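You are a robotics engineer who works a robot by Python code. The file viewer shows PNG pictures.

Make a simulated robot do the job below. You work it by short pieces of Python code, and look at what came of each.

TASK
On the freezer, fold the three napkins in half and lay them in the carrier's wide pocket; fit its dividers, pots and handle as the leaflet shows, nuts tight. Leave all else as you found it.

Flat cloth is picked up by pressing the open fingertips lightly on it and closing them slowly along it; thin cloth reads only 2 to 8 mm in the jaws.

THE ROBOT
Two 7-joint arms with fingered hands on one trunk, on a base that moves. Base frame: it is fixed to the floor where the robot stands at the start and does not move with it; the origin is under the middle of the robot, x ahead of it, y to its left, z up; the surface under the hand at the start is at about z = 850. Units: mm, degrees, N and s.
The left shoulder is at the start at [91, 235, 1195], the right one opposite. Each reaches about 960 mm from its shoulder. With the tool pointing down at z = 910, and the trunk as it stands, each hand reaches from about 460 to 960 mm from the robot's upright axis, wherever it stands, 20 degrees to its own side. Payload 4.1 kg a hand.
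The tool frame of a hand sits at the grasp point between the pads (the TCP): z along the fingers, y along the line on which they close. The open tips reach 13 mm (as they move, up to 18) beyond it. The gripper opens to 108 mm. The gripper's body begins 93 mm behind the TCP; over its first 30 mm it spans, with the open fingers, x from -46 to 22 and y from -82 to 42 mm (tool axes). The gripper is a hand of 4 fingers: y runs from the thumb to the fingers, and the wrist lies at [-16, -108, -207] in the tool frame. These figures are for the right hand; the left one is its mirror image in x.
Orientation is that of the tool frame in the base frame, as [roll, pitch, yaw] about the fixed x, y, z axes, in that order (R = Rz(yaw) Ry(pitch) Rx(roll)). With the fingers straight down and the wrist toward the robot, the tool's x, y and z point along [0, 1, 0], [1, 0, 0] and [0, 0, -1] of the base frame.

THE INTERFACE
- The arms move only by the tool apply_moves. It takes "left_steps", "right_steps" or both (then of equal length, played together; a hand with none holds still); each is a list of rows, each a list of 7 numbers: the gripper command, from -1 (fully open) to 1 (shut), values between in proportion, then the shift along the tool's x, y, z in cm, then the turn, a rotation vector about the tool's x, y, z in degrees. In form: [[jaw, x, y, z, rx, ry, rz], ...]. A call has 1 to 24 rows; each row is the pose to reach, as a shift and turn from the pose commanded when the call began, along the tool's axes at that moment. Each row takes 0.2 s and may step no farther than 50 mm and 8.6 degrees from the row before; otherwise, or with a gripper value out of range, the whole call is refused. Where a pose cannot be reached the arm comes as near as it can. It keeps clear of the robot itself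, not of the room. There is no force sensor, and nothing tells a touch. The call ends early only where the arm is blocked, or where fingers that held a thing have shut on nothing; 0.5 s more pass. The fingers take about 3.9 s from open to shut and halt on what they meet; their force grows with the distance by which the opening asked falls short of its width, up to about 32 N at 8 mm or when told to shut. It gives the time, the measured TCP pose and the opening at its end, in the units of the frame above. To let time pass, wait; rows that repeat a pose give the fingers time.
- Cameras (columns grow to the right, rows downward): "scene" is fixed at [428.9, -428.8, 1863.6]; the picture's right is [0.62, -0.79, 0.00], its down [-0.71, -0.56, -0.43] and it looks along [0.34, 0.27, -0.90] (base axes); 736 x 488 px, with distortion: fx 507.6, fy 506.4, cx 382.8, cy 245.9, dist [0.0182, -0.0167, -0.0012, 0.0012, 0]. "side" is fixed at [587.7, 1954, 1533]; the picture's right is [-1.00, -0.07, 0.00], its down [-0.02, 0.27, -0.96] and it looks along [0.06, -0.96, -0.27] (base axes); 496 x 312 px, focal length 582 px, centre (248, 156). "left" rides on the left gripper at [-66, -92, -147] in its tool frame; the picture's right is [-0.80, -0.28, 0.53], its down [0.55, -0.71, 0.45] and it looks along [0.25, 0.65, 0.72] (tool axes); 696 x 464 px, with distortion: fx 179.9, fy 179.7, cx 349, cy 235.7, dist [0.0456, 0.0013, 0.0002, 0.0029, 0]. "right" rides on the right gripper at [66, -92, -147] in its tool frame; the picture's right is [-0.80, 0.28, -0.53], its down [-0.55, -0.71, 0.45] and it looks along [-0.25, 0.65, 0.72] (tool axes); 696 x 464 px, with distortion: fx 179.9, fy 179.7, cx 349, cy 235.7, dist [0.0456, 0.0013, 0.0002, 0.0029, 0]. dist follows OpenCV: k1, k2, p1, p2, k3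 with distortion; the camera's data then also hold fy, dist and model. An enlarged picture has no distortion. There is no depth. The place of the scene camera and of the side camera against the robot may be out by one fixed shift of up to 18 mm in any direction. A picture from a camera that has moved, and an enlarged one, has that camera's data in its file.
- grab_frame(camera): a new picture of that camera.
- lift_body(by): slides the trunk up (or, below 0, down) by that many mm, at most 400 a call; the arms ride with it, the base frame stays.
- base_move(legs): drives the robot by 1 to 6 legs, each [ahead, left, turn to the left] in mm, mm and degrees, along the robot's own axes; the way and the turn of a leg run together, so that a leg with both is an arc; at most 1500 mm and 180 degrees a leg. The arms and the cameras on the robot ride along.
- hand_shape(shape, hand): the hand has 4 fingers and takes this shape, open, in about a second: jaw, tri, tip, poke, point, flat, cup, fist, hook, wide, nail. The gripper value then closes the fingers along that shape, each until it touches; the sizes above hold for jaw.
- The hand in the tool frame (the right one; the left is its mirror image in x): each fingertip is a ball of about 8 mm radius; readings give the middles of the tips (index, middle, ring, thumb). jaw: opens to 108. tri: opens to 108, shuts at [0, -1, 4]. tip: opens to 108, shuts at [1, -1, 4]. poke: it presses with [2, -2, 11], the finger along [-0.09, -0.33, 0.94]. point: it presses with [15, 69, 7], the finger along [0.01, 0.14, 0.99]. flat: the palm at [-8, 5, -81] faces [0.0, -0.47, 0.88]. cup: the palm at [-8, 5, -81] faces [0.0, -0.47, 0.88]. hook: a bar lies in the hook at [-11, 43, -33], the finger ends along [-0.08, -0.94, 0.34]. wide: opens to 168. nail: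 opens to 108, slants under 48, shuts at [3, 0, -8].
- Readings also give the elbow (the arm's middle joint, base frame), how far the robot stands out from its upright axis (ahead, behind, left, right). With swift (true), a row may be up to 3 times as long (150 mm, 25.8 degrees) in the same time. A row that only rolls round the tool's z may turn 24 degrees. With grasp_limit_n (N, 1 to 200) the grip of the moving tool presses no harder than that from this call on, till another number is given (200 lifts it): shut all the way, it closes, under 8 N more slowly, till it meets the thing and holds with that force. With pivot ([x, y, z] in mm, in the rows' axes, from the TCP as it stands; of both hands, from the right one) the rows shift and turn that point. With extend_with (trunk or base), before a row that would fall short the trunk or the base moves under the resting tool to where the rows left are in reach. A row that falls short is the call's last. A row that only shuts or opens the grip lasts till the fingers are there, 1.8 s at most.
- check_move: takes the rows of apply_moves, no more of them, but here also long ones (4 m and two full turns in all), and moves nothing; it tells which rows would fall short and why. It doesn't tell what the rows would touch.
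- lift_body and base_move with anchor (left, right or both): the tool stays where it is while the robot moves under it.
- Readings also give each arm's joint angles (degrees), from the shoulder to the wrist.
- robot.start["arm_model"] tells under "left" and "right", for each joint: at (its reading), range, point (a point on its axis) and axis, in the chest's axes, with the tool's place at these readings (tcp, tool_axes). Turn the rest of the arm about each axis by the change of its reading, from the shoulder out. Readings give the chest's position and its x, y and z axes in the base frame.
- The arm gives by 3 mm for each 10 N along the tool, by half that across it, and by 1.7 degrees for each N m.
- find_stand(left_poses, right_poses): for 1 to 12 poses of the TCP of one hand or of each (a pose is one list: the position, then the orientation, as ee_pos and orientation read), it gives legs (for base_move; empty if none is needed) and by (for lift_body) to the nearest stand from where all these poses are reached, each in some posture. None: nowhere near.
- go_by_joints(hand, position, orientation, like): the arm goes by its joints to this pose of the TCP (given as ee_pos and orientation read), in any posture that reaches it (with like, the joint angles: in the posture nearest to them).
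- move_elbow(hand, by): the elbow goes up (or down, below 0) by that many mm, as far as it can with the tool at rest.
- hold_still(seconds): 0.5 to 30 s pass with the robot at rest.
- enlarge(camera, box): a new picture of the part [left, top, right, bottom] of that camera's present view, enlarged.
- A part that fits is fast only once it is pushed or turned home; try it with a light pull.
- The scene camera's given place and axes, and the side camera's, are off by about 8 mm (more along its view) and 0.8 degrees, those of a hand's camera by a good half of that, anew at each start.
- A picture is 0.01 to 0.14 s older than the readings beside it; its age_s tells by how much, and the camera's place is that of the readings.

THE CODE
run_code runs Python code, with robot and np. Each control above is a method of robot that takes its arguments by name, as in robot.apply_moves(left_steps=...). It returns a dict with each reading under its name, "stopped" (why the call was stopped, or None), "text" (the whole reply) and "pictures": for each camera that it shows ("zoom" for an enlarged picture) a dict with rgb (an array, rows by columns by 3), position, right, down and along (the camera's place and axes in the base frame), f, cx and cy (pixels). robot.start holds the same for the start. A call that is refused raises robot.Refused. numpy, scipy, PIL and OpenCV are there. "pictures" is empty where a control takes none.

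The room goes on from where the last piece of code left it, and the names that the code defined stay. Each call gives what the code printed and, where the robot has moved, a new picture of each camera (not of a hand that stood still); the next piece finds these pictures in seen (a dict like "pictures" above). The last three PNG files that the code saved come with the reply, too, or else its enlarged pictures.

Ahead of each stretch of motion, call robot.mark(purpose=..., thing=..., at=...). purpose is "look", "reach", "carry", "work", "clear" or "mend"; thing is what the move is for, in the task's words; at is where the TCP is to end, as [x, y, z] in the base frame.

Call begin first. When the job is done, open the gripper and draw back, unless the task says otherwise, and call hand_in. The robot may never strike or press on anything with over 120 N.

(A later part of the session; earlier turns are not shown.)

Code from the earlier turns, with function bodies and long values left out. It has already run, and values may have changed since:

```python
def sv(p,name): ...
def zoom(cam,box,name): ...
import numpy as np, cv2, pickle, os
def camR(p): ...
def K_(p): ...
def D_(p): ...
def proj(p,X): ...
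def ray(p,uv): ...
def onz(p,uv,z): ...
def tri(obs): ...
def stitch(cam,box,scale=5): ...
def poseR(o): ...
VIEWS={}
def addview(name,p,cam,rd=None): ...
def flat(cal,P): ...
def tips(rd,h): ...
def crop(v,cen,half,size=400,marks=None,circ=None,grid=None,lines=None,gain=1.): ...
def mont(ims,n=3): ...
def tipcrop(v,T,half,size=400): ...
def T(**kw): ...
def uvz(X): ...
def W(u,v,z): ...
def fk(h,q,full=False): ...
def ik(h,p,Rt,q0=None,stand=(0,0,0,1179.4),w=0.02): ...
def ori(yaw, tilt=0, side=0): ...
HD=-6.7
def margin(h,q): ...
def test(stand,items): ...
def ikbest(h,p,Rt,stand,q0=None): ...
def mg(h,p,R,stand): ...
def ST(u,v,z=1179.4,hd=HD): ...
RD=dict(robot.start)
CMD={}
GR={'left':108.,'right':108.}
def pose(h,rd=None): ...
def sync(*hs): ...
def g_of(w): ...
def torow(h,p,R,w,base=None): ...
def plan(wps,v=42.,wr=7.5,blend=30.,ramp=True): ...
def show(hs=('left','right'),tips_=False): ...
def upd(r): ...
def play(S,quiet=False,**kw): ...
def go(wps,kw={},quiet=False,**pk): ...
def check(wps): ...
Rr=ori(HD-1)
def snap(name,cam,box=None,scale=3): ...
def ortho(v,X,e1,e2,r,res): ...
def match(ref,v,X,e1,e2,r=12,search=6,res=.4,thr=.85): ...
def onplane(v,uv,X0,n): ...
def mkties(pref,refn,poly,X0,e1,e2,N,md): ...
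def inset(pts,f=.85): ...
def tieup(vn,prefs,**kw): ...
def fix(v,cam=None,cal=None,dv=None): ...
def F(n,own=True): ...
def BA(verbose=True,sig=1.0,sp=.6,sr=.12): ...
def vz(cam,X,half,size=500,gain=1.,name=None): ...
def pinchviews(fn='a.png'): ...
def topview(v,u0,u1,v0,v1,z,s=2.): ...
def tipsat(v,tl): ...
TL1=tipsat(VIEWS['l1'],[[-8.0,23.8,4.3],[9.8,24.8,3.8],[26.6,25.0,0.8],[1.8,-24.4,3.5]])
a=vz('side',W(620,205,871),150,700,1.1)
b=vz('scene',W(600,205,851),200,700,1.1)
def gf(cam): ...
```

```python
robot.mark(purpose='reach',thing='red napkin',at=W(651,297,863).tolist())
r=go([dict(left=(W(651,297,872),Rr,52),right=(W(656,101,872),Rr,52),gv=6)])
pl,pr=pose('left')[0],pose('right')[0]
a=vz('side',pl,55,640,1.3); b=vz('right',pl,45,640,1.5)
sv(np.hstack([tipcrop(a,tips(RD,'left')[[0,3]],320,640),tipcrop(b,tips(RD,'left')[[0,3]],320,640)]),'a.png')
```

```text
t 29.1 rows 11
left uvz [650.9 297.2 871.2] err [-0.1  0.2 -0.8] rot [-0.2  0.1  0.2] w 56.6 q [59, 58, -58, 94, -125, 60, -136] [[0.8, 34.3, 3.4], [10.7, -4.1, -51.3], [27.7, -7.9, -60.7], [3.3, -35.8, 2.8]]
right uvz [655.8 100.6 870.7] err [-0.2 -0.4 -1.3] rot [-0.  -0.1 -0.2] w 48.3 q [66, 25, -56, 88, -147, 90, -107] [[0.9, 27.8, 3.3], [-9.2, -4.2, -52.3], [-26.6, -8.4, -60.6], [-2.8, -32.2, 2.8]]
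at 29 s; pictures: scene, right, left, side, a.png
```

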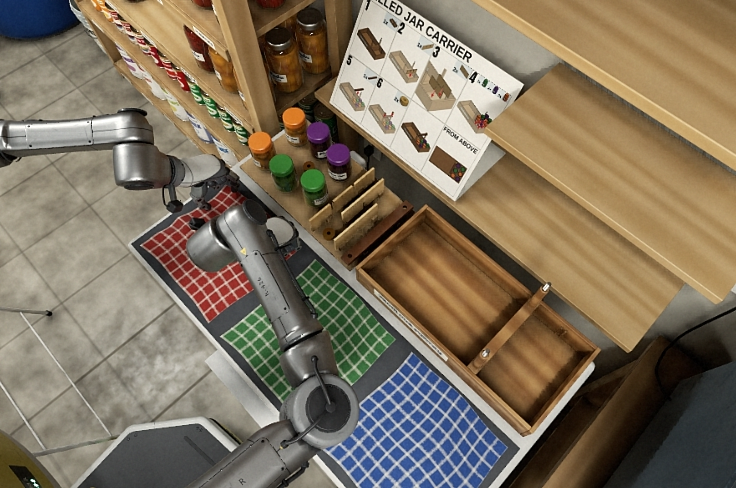

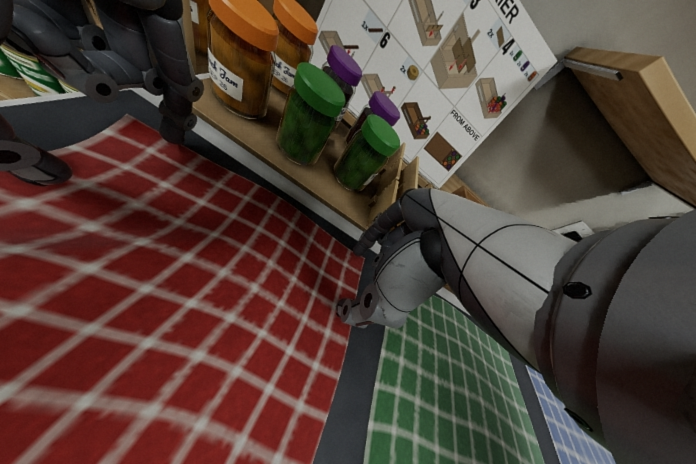

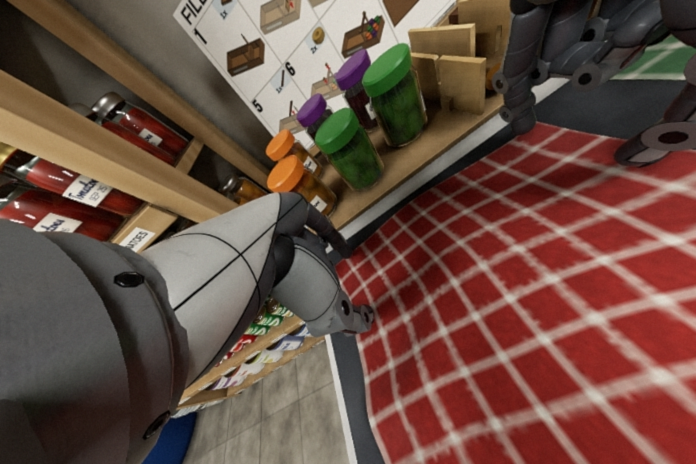

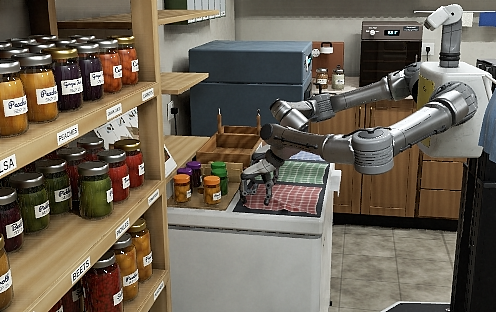

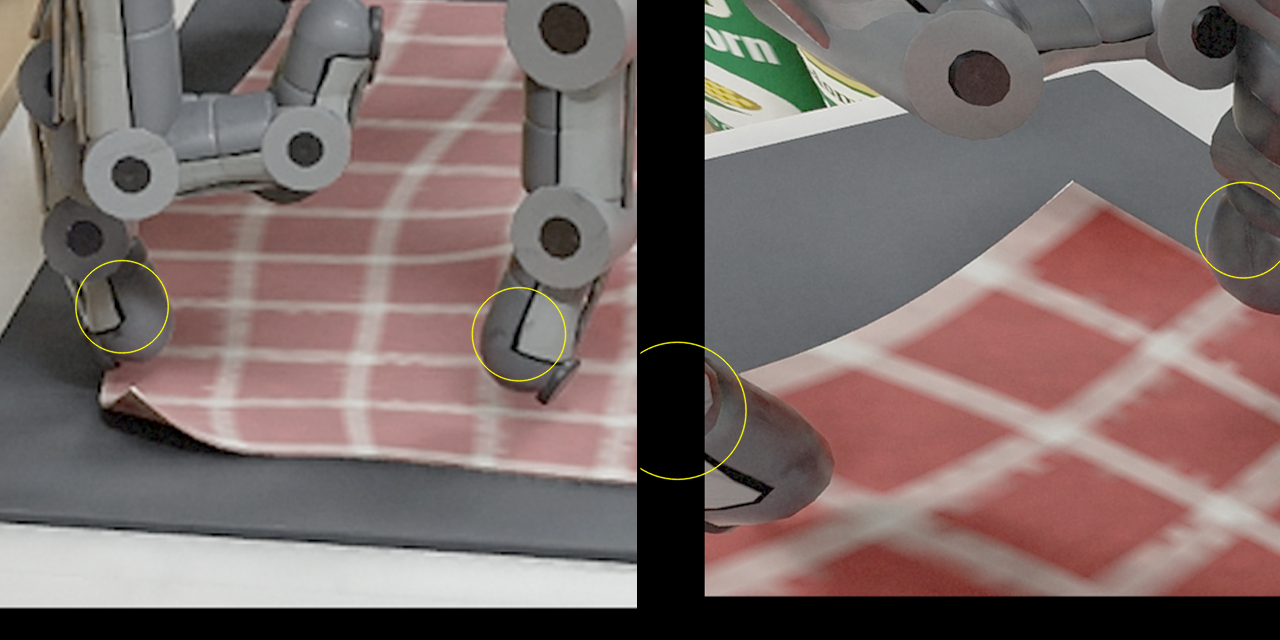

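```python
r=go([dict(left=(W(650,297,864),Rr,52),right=(W(659,101,864),Rr,52),v=8)])
r=go([dict(left=(W(650,297,864),Rr,26),right=(W(659,101,864),Rr,26),gv=40)],ramp=False)
pinchviews()
```

```text
t 30.0 rows 2
left uvz [650.5 296.7 866.2] err [ 0.5 -0.3  2.2] rot [-0.2 -0.2  0.2] w 52.1 q [58, 58, -58, 94, -126, 60, -135] [[0.6, 33.3, 4.0], [9.8, -4.5, -50.2], [27.7, -7.9, -60.7], [2.8, -34.3, 3.2]]
right uvz [658.5 100.9 865.4] err [-0.5 -0.1  1.4] rot [-0.  -0.1 -0.2] w 52.1 q [66, 24, -57, 86, -147, 89, -107] [[-1.2, 34.4, 4.0], [-9.1, -4.1, -51.5], [-26.8, -7.9, -59.9], [-2.7, -34.7, 3.3]]
STOPPED stopped in row 1 (left hand): the held thing left the tool; the commanded pose is now the measured one
t: 32.2
left_ee_pos: [681.1, 218.3, 867.3]
left_orientation: [-180.0, -0.1, 82.4]
left_width: 29.3
left_shape: tip
left_fingertips: [[1.8, 27.5, 5.1], [9.8, -4.5, -50.2], [27.7, -7.9, -60.7], [2.8, -25.7, 4.4]]
left_joint angles: [58.5, 58.2, -58.1, 93.8, -125.8, 60.1, -135.5]
left_elbow: [359.0, 500.0, 1119.0]
right_ee_pos: [666.0, 23.1, 864.5]
right_orientation: [-179.9, 0.0, 82.2]
right_width: 13.3
right_shape: tip
right_fingertips: [[2.8, 3.9, 1.4], [-9.9, -4.3, -61.1], [-27.0, -6.0, -70.1], [0.7, -11.2, 0.7]]
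right_joint angles: [66.3, 24.4, -56.8, 86.3, -146.9, 89.2, -107.4]
right_elbow: [448.0, -297.0, 1067.0]
left joints allow a turn about the tool's z of: [20.0, -320.0]
right joints allow a turn about the tool's z of: [100.0, -50.0]
trunk travel left (down, up): [-687.0, 253.0]
robot x, y, heading: [1.1, -1.6, -0.0]
stands out: [730.0, 290.0, 580.0, 370.0]
chest position: [4.8, 1.0, 1179.6]
chest axes: [[1.0, -0.0001, -0.0041], [0.0001, 1.0, -0.0008], [0.0041, 0.0008, 1.0]]
stopped in row 1 (left hand): the held thing left the tool; the commanded pose is now the measured one
left uvz [651.  296.3 867.3] err [ 1.  -0.7  3.3] rot [ 0.1 -0.   0.1] w 29.3 q [58, 58, -58, 94, -126, 60, -136] 
right uvz [658.8 100.6 864.5] err [-0.2 -0.4  0.5] rot [ 0.   0.1 -0.1] w 13.3 q [66, 24, -57, 86, -147, 89, -107] 
Traceback (most recent call last):
  File "code24", line 3, in <module>
    r=go([dict(left=(W(650,297,864),Rr,26),right=(W(659,101,864),Rr,26),gv=40)],ramp=False)
  File "code12", line 58, in go
    def go(wps,kw={},quiet=False,**pk): return play(plan(wps,**pk),quiet=quiet,**kw)
                                               ~~~~^^^^^^^^^^^^^^^^^^^^^^^^^^^^^^^^^
  File "code12", line 55, in play
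    print('STOPPED',r['stopped']); print(r['text']); show(hs); sync(*hs); raise RuntimeError('stopped')
                                                                          ^^^^^^^^^^^^^^^^^^^^^^^^^^^^^
RuntimeError: stopped
at 32 s; pictures: scene, right, left, side
```

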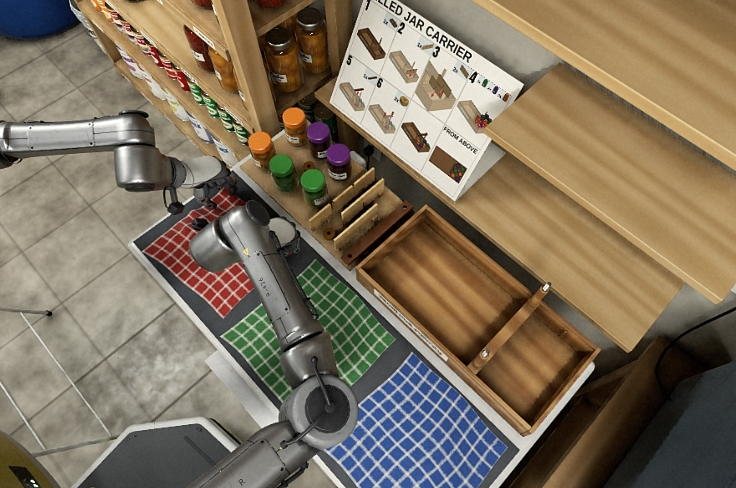

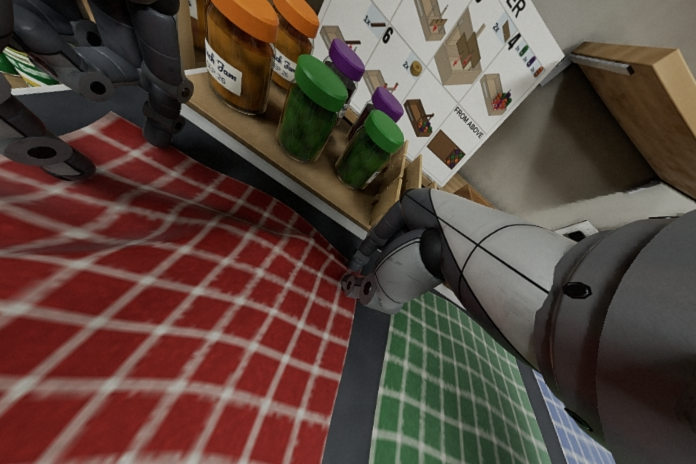

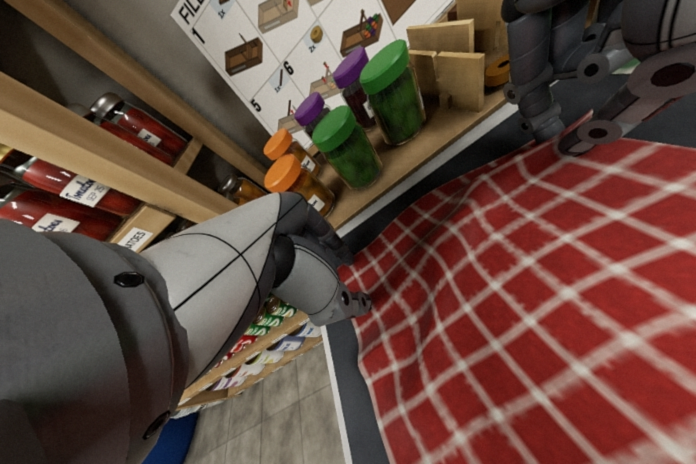

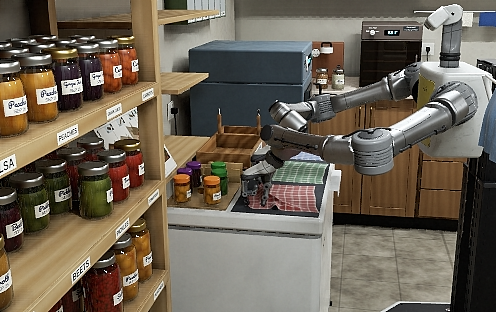

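```python
def pv6():
    pl,pr=pose('left')[0],pose('right')[0]
    sv(mont([vz('side',pl,60,420,1.3)['rgb'],vz('left',pl,45,420,1.5)['rgb'],vz('right',pr,45,420,1.5)['rgb'],vz('scene',pl,60,420,1.3)['rgb'],vz('right',pl+[0,-15,0],60,420,1.5)['rgb'],vz('left',pr+[0,15,0],60,420,1.5)['rgb']],3),'a.png')
pv6()
r=robot.check_move(left_steps=[[g_of(26),0,0,0,0,0,0]],right_steps=[[g_of(26),0,0,0,0,0,0]]); print(r['text'])
```

```text
every row is in reach
left fingertips at the last pose, as now bent (base frame): [[708.0, 216.0, 860.0], [678.0, 229.0, 915.0], [676.0, 246.0, 925.0], [655.0, 224.0, 861.0]]
right fingertips at the last pose, as now bent (base frame): [[670.0, 25.0, 861.0], [661.0, 15.0, 924.0], [656.0, -3.0, 933.0], [654.0, 26.0, 862.0]]
at 32 s; pictures: scene, side, a.png
```

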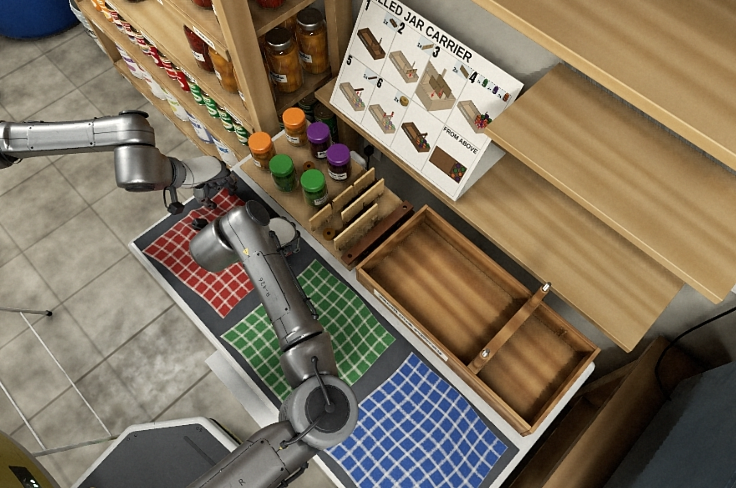

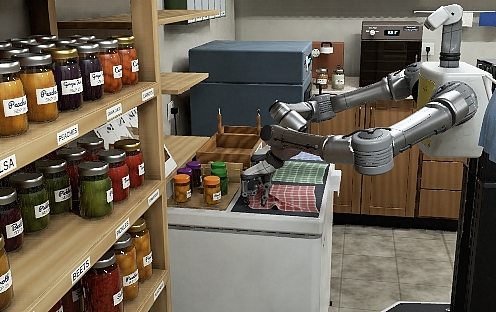

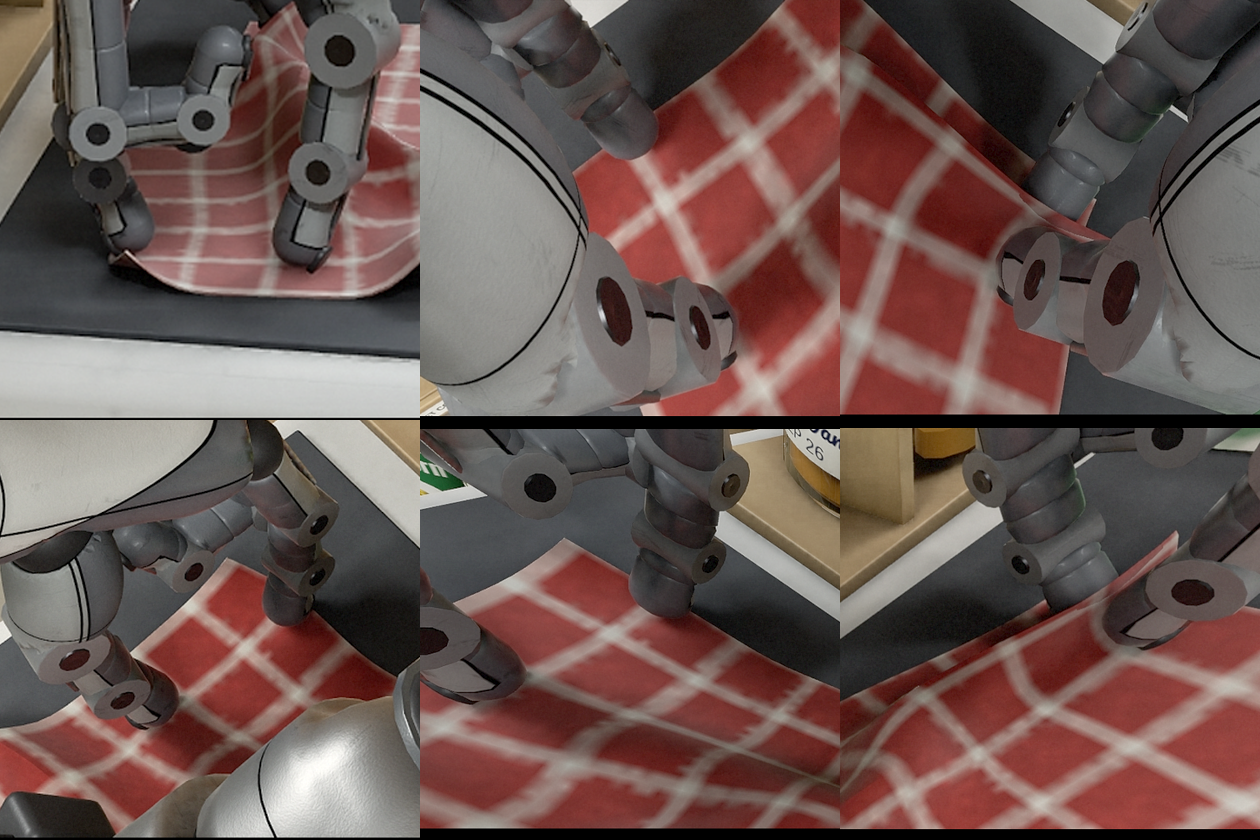

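```python
def go_(wps,**kw):
    try: return go(wps,**kw)
    except RuntimeError: pass
def play(S,quiet=False,**kw):
    hs=list(S); n=len(S[hs[0]]); nc=int(np.ceil(n/24)); cuts=np.linspace(0,n,nc+1).round().astype(int)
    for a,b in zip(cuts[:-1],cuts[1:]):
        args={h+'_steps':[torow(h,*s) for s in S[h][a:b]] for h in hs}
        r=upd(robot.apply_moves(**args,**kw))
        for h in hs: CMD[h]=S[h][b-1][:2]; GR[h]=S[h][b-1][2]
        if r['stopped']:
            print('STOPPED',r['stopped'],'rows',a,b,'of',n,'t',RD['t']); show(hs,True)
            if 'now the measured' in r['stopped']: sync()
            else: print(r['text']); sync(*hs)
            raise RuntimeError('stopped')
    if not quiet: print('t',RD['t'],'rows',n); show(hs,True)
    return r
pl,Rl=CMD['left']; pr,Rr_=CMD['right']
S={'left':[(pl-[0,0,2.2],Rl,0),(pl-[0,0,2.2],Rl,0),(pl-[0,0,2.2],Rl,0)],'right':[(pr,Rr_,0)]*3}
try: play(S,grasp_limit_n=15)
except RuntimeError: pass
pv6()
```

```text
t 33.3 rows 3
left uvz [649.6 296.6 866.7] err [-1.3  0.3  1.6] rot [0.  0.2 0. ] w 24.3 q [58, 58, -58, 94, -126, 60, -136] [[-0.4, 16.6, 3.5], [9.0, -3.6, -50.9], [27.7, -7.9, -60.7], [1.7, -23.0, 2.5]]
right uvz [658.6 100.6 864.7] err [-0.2 -0.   0.2] rot [0. 0. 0.] w 9.1 q [66, 24, -57, 86, -147, 89, -107] [[2.4, 4.3, 1.5], [-8.7, -2.8, -63.1], [-27.1, -3.3, -71.1], [0.6, -11.0, 3.0]]
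at 33 s; pictures: scene, right, left, side, a.png
```

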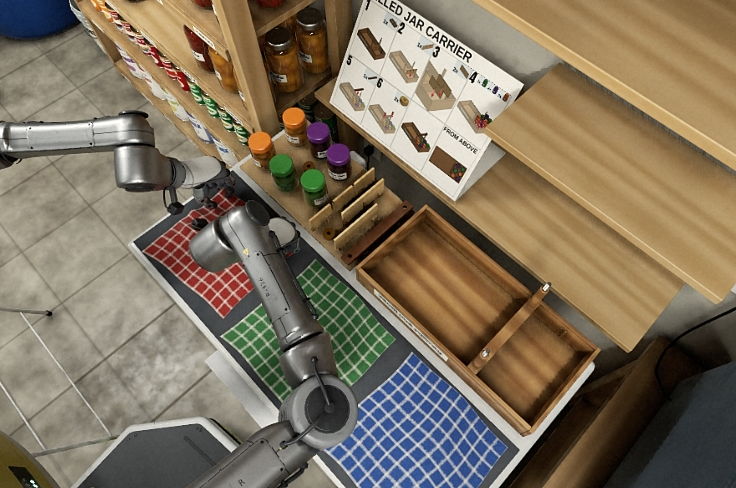

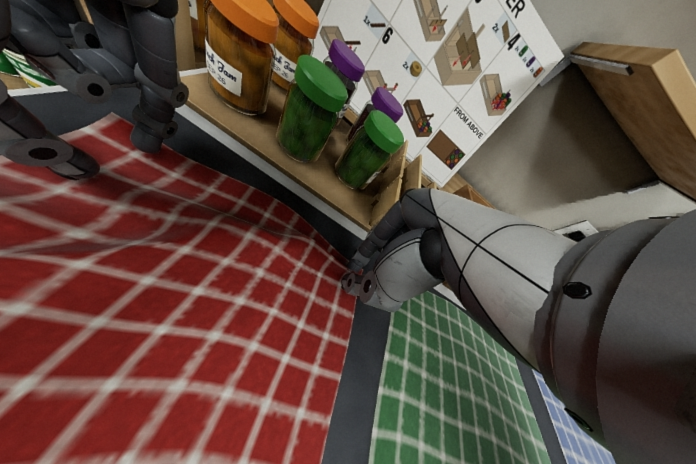

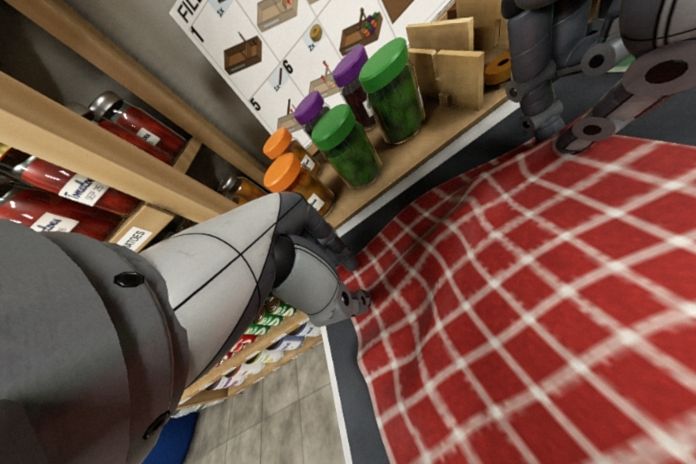

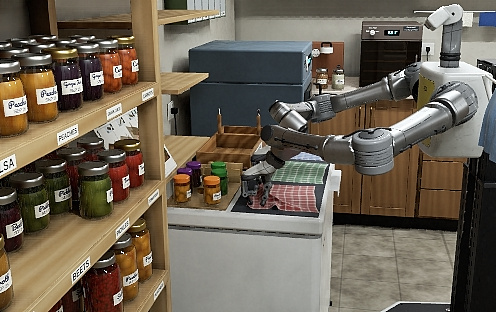

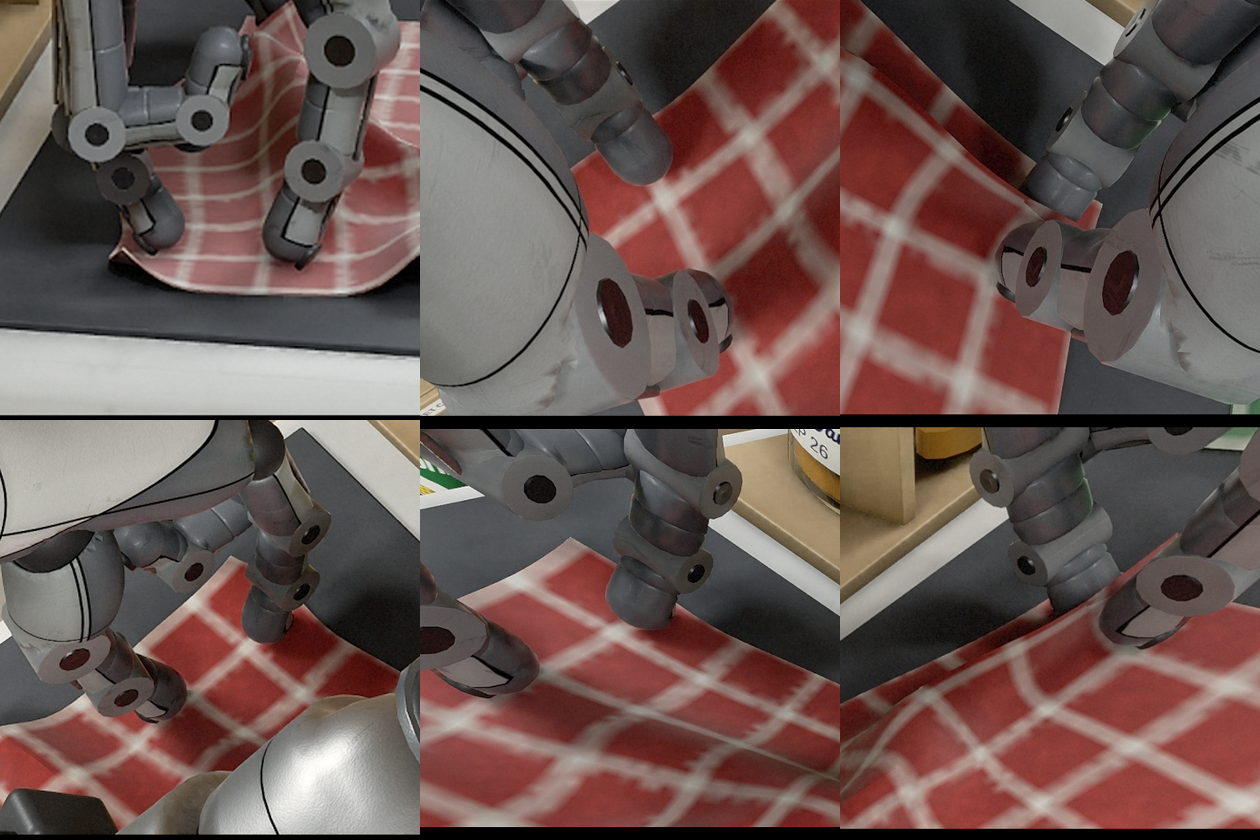

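```python
r=upd(robot.hold_still(seconds=1.0)); show(tips_=True)
pv6()
a=vz('side',W(580,205,861),150,630,1.1); b=vz('scene',W(580,205,851),190,630,1.1)
sv(np.hstack([a['rgb'],b['rgb']]),'b.png')
```

```text
left uvz [650.4 296.2 866.2] err [-0.6 -0.1  1.1] rot [-0. -0. -0.] w 26.2 q [58, 58, -58, 94, -126, 60, -135] [[-0.8, 18.7, 3.6], [9.0, -3.6, -50.9], [27.7, -7.9, -60.7], [-0.5, -18.1, 2.1]]
right uvz [658.7 100.6 864.7] err [-0.1 -0.   0.2] rot [0. 0. 0.] w 9.1 q [66, 24, -57, 86, -147, 89, -107] [[2.4, 4.3, 1.5], [-8.7, -2.8, -63.1], [-27.1, -3.3, -71.1], [0.6, -11.0, 3.0]]
at 35 s; pictures: scene, side, a.png, b.png
```

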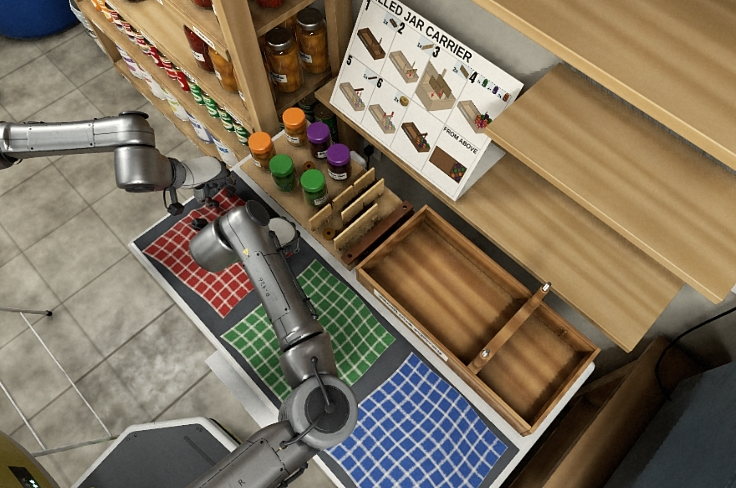

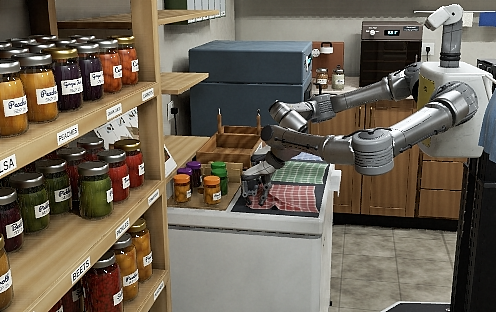

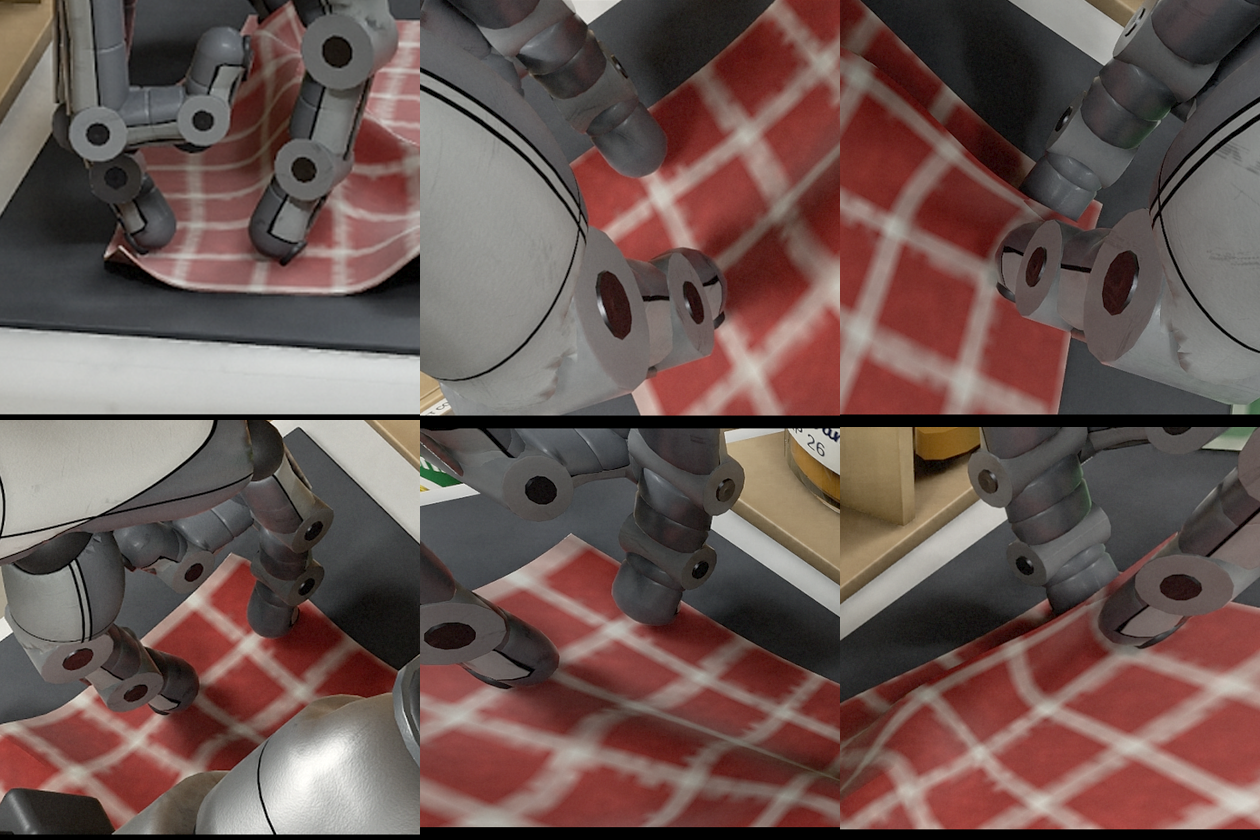

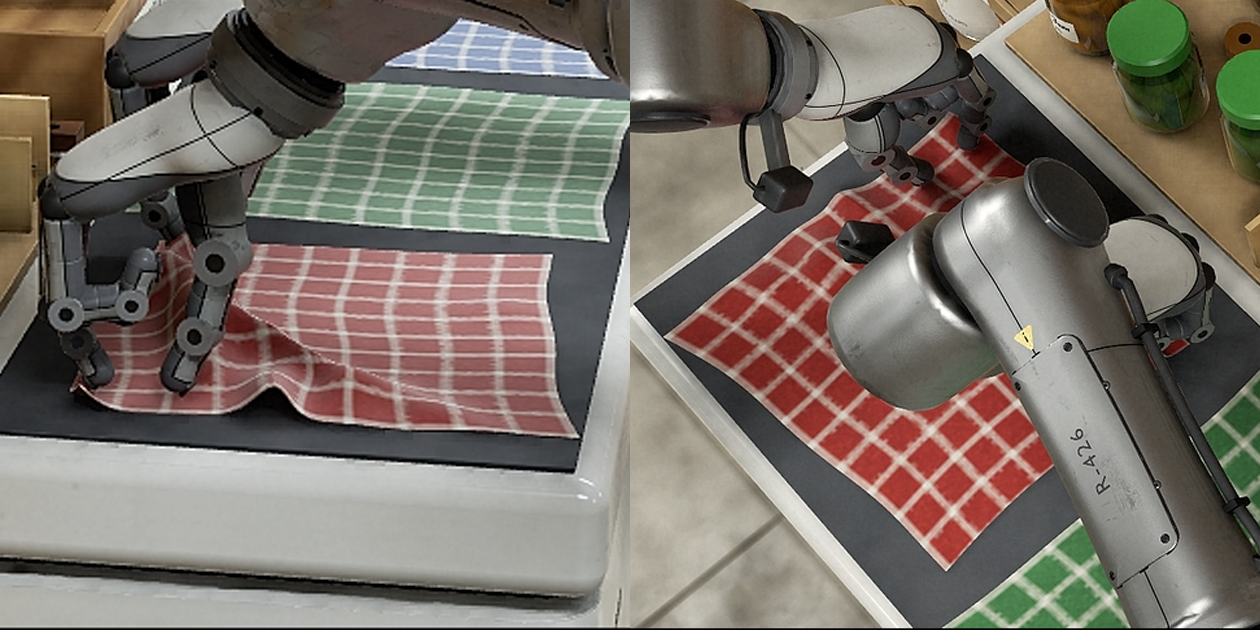

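```python
robot.mark(purpose='mend',thing='red napkin',at=W(580,297,900).tolist())
GR['left']=26.;GR['right']=9.
r=go_([dict(left=(W(650,297,872),Rr,40),right=(W(659,101,870),Rr,28),gv=6,b=3),dict(left=(W(645,297,905),Rr,58),right=(W(655,101,905),Rr,52),b=20),dict(left=(W(585,300,905),Rr,94),right=(W(588,100,905),Rr,94))],kw=dict(grasp_limit_n=200))
sv(np.hstack([topview(gf('left'),420,720,50,360,853,2),topview(gf('right'),420,720,50,360,853,2)]),'a.png')
a=vz('side',W(580,205,861),150,630,1.1); b=vz('scene',W(580,205,851),190,630,1.1)
sv(np.hstack([a['rgb'],b['rgb']]),'b.png')
```

```text
t 38.3 rows 16
left uvz [584.3 300.5 903.4] err [-0.7  0.5 -1.6] rot [ 0.1 -0.   0.1] w 90.8 q [58, 67, -56, 109, -125, 65, -129] [[0.5, 52.8, 4.2], [9.0, -3.6, -50.9], [27.7, -7.9, -60.7], [6.1, -53.0, 2.5]]
right uvz [588.8 100.  904.1] err [ 0.8 -0.  -0.9] rot [ 0.   0.1 -0.1] w 74.9 q [72, 28, -63, 100, -140, 97, -95] [[0.2, 43.8, 4.5], [-10.1, -3.6, -50.8], [-26.9, -7.6, -59.6], [-4.7, -44.4, 2.0]]
at 38 s; pictures: scene, right, left, side, a.png, b.png
```

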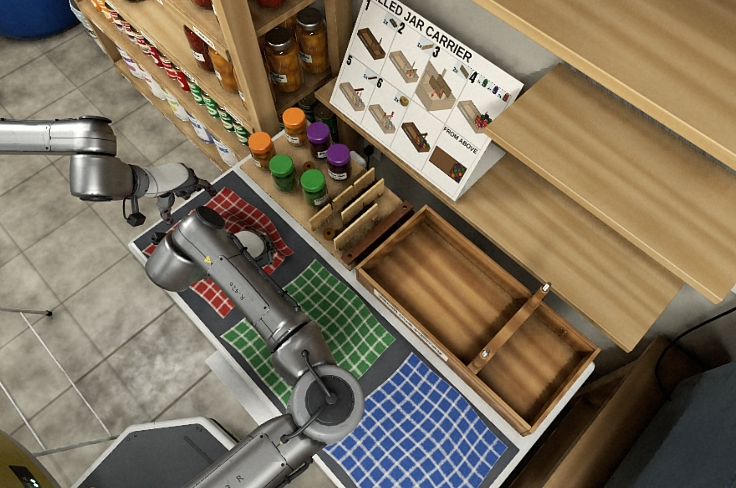

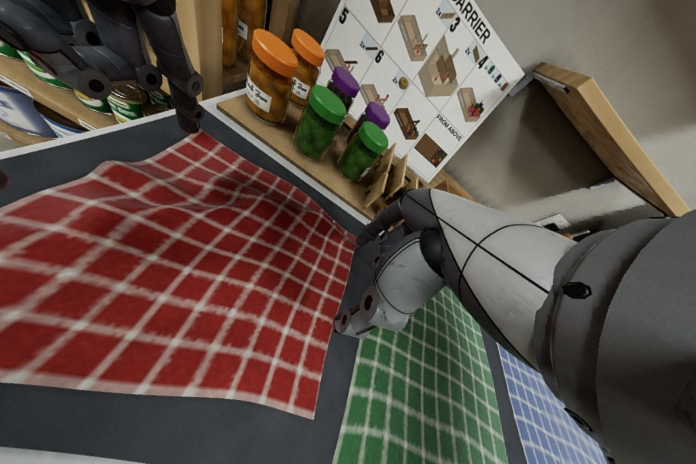

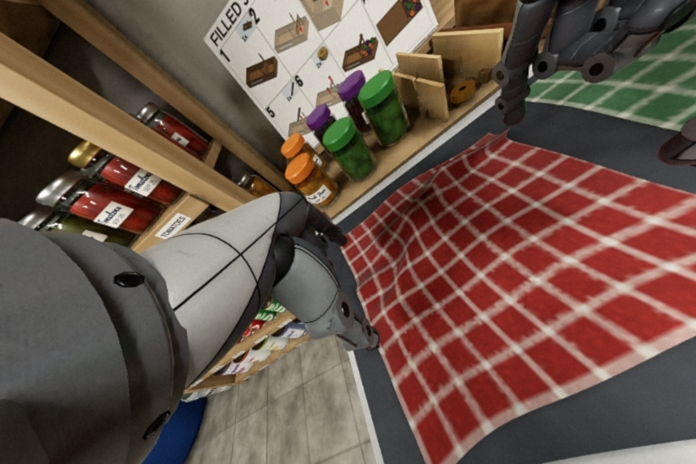

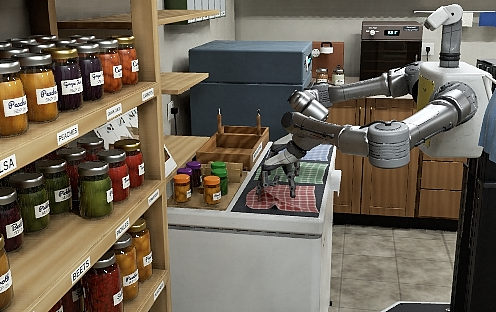

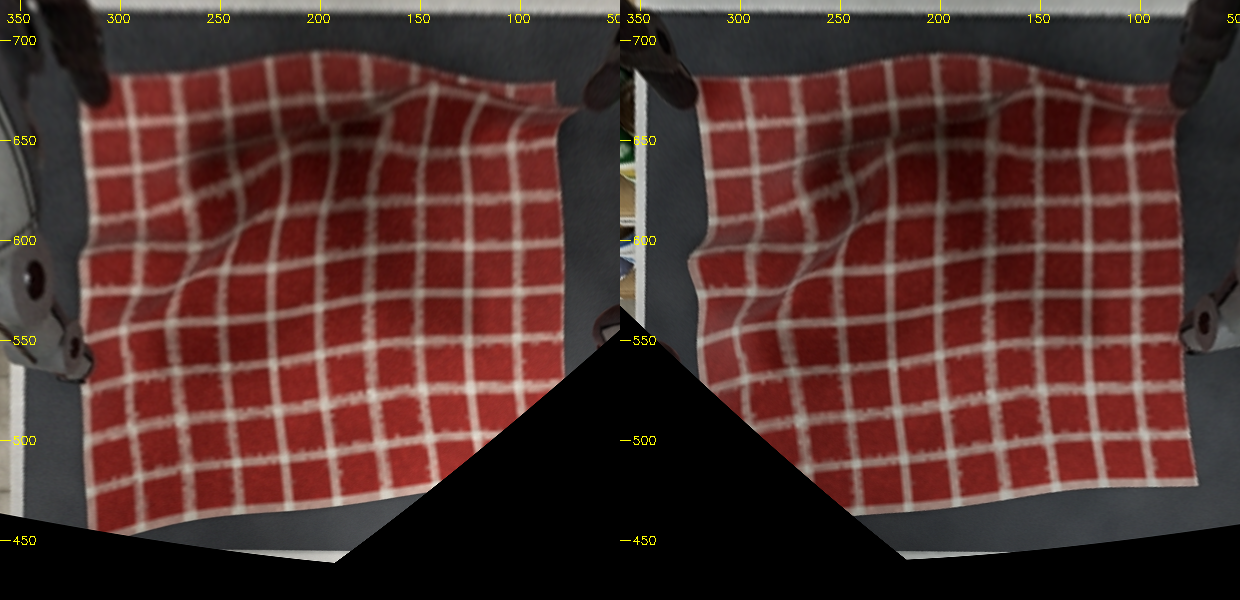

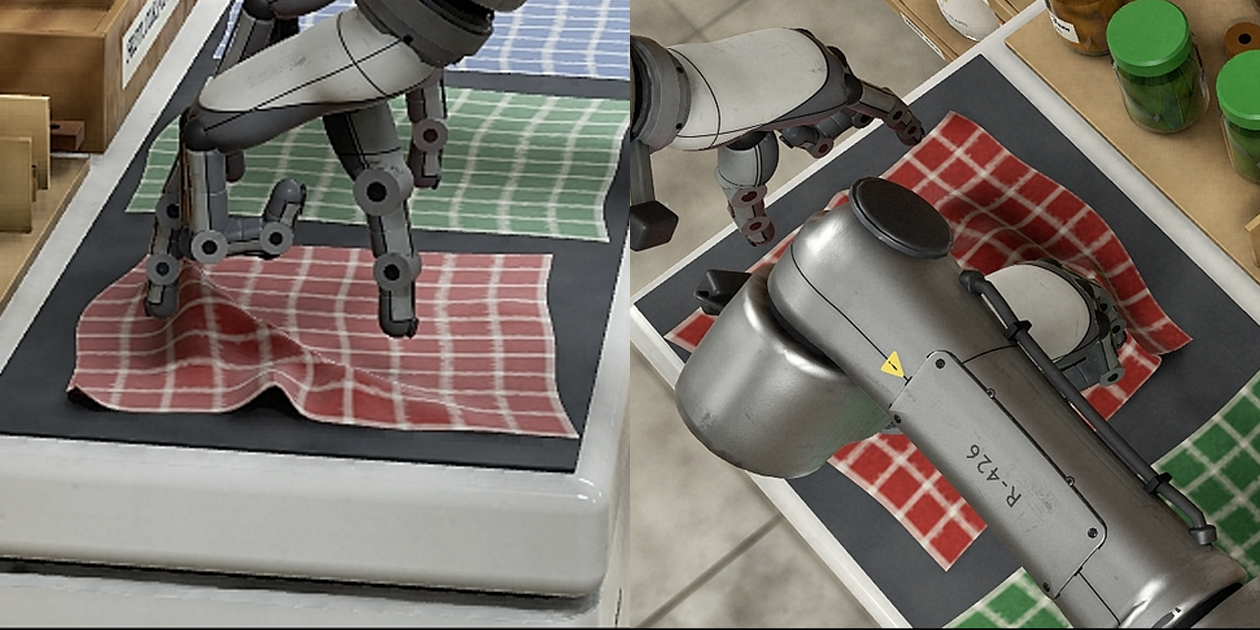

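```python
robot.mark(purpose='reach',thing='red napkin',at=W(570,295,865).tolist())
Rr=ori(HD+4)
r=go_([dict(left=(W(570,296,878),Rr,76),right=(W(597,101,878),Rr,84),v=14,b=4),dict(left=(W(570,296,865),Rr,76),right=(W(597,101,864.5),Rr,84),v=7)])
def shut(hs=('left','right'),w=0,n=2,dz=0,**kw):
    S={h:[(CMD[h][0]+[0,0,dz],CMD[h][1],w)]*n for h in hs}
    try: return play(S,**kw)
    except RuntimeError: pass
shut(n=2)
pv6()
```

```text
t 40.4 rows 7
left uvz [569.8 296.  865.4] err [-0.2 -0.   0.4] rot [-0.1 -0.3 -0.2] w 72.6 q [54, 65, -58, 111, -132, 67, -120] [[0.3, 45.1, 4.2], [9.0, -3.6, -50.9], [27.7, -7.9, -60.7], [4.8, -45.1, 1.6]]
right uvz [596.9 101.3 865.4] err [-0.1  0.3  0.9] rot [-0.2 -0.2 -0.2] w 83.6 q [70, 28, -66, 98, -142, 89, -99] [[0.3, 48.3, 4.4], [-10.1, -3.6, -50.8], [-26.9, -7.6, -59.6], [-5.2, -48.7, 3.0]]
t 44.3 rows 2
left uvz [569.4 296.2 864.7] err [-0.6  0.2 -0.3] rot [-0.1 -0.  -0.1] w 27.4 q [54, 65, -58, 111, -132, 67, -120] [[-2.7, 7.5, -0.2], [9.2, -3.2, -62.6], [27.3, -5.4, -70.7], [-1.7, -7.0, -1.0]]
right uvz [596.8 100.9 863.6] err [-0.2 -0.1 -0.9] rot [-0.2  0.1 -0.1] w 43.7 q [70, 28, -66, 98, -142, 89, -99] [[3.1, 2.1, -2.6], [-9.7, -3.8, -58.1], [-27.5, -7.4, -67.8], [1.5, -12.5, -1.2]]
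at 45 s; pictures: scene, right, left, side, a.png
```

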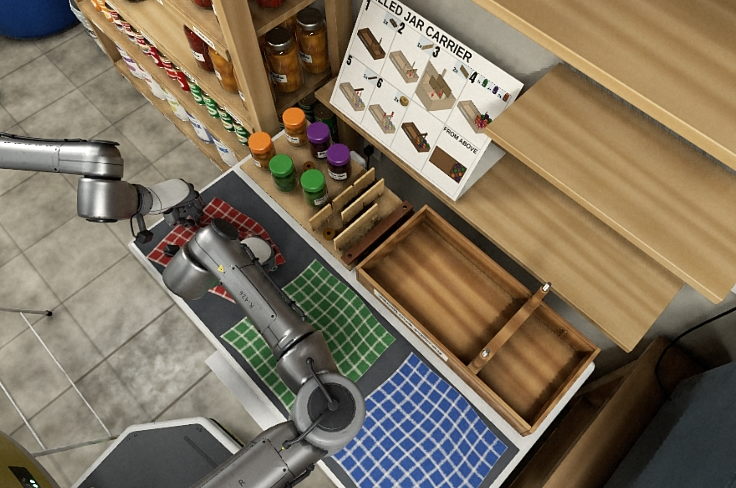

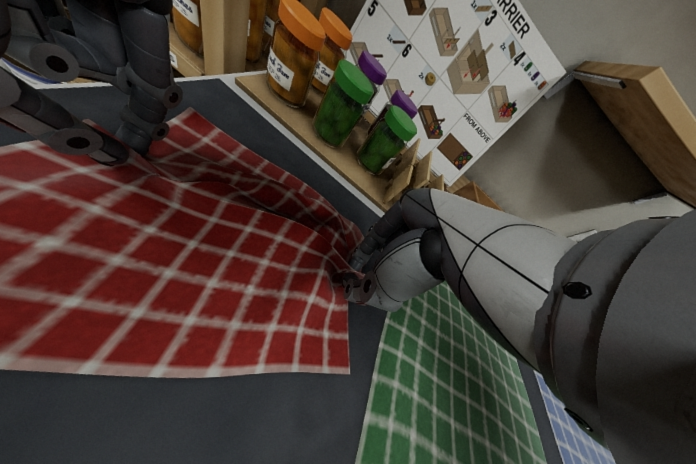

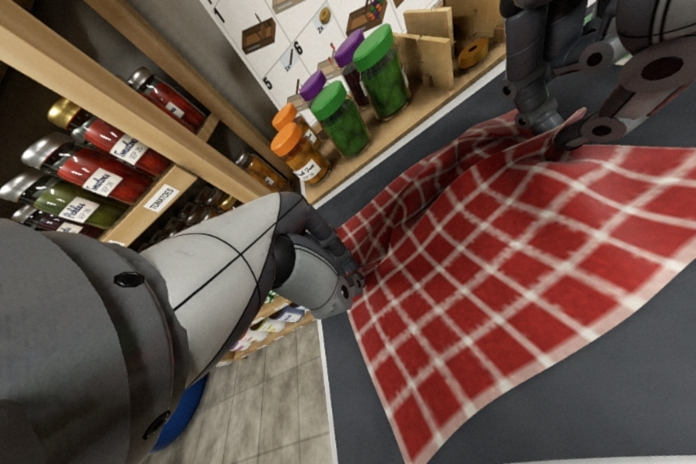

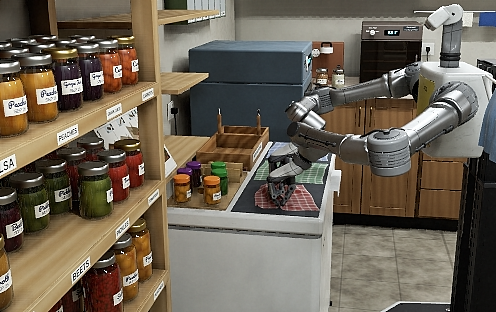

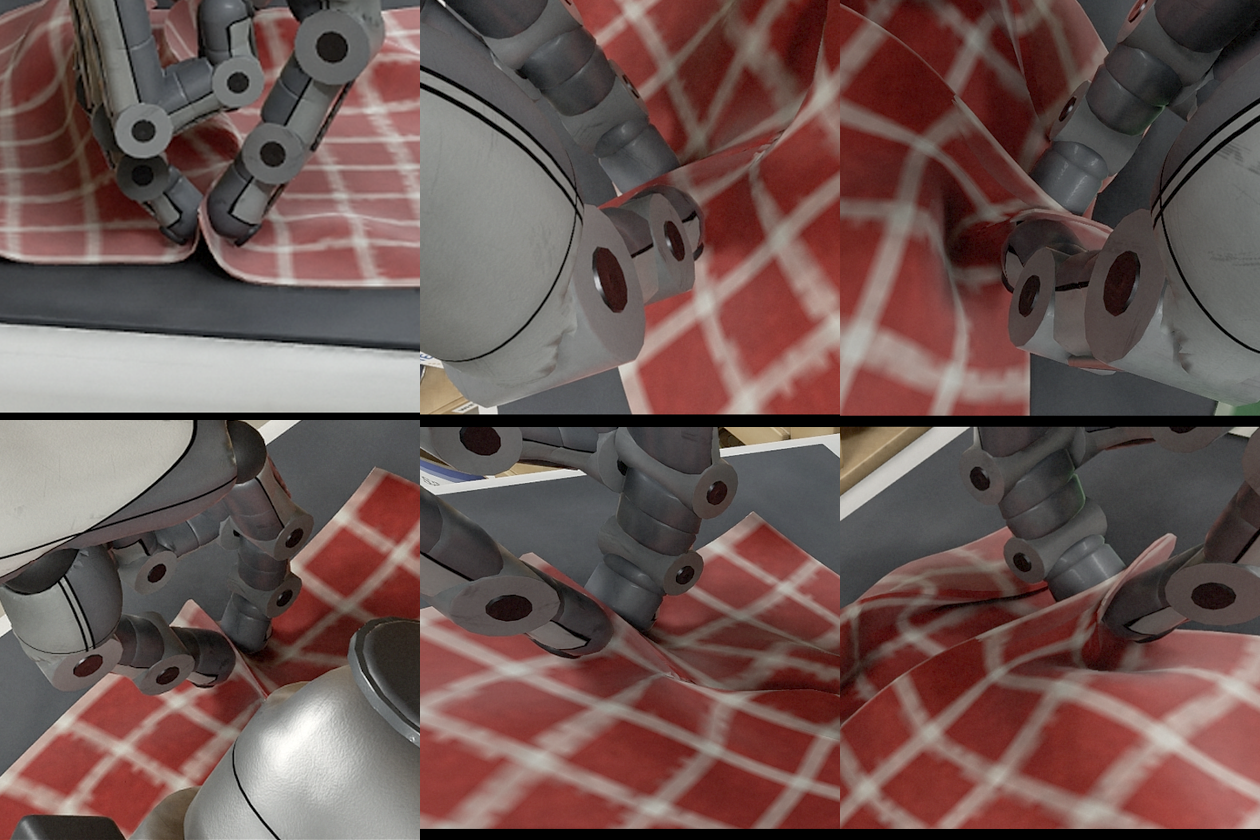

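```python
robot.mark(purpose='work',thing='red napkin',at=W(640,298,985).tolist())
R0_=ori(HD)
r=go_([dict(left=(W(574,297,890),Rr,0),right=(W(597,100,890),Rr,0),v=14,b=12),dict(left=(W(630,299,985),R0_,0),right=(W(630,99,985),R0_,0),v=25)])
def napviews(c,half=170,fn='b.png',size=520):
    sv(np.hstack([vz('side',c,half*.8,size,1.1)['rgb'],vz('scene',c,half*1.1,size,1.1)['rgb']]),fn)
napviews(W(610,200,920))
```

```text
t 47.1 rows 8
left uvz [629.1 299.4 983.9] err [-0.9  0.4 -1.1] rot [-0.1  0.  -0.1] w 8.4 q [66, 65, -54, 101, -117, 70, -135] [[-2.4, 8.3, 2.4], [8.3, -3.7, -63.9], [27.1, -3.8, -71.9], [-2.0, -6.6, 0.9]]
right uvz [630.2  99.2 983.6] err [ 0.2  0.2 -1.4] rot [-0.1  0.1 -0. ] w 5.3 q [78, 30, -58, 94, -133, 97, -103] [[3.4, 2.1, 2.8], [-8.9, -2.6, -62.8], [-27.1, -4.1, -71.5], [1.7, -11.1, 2.7]]
at 48 s; pictures: scene, right, left, side, b.png
```

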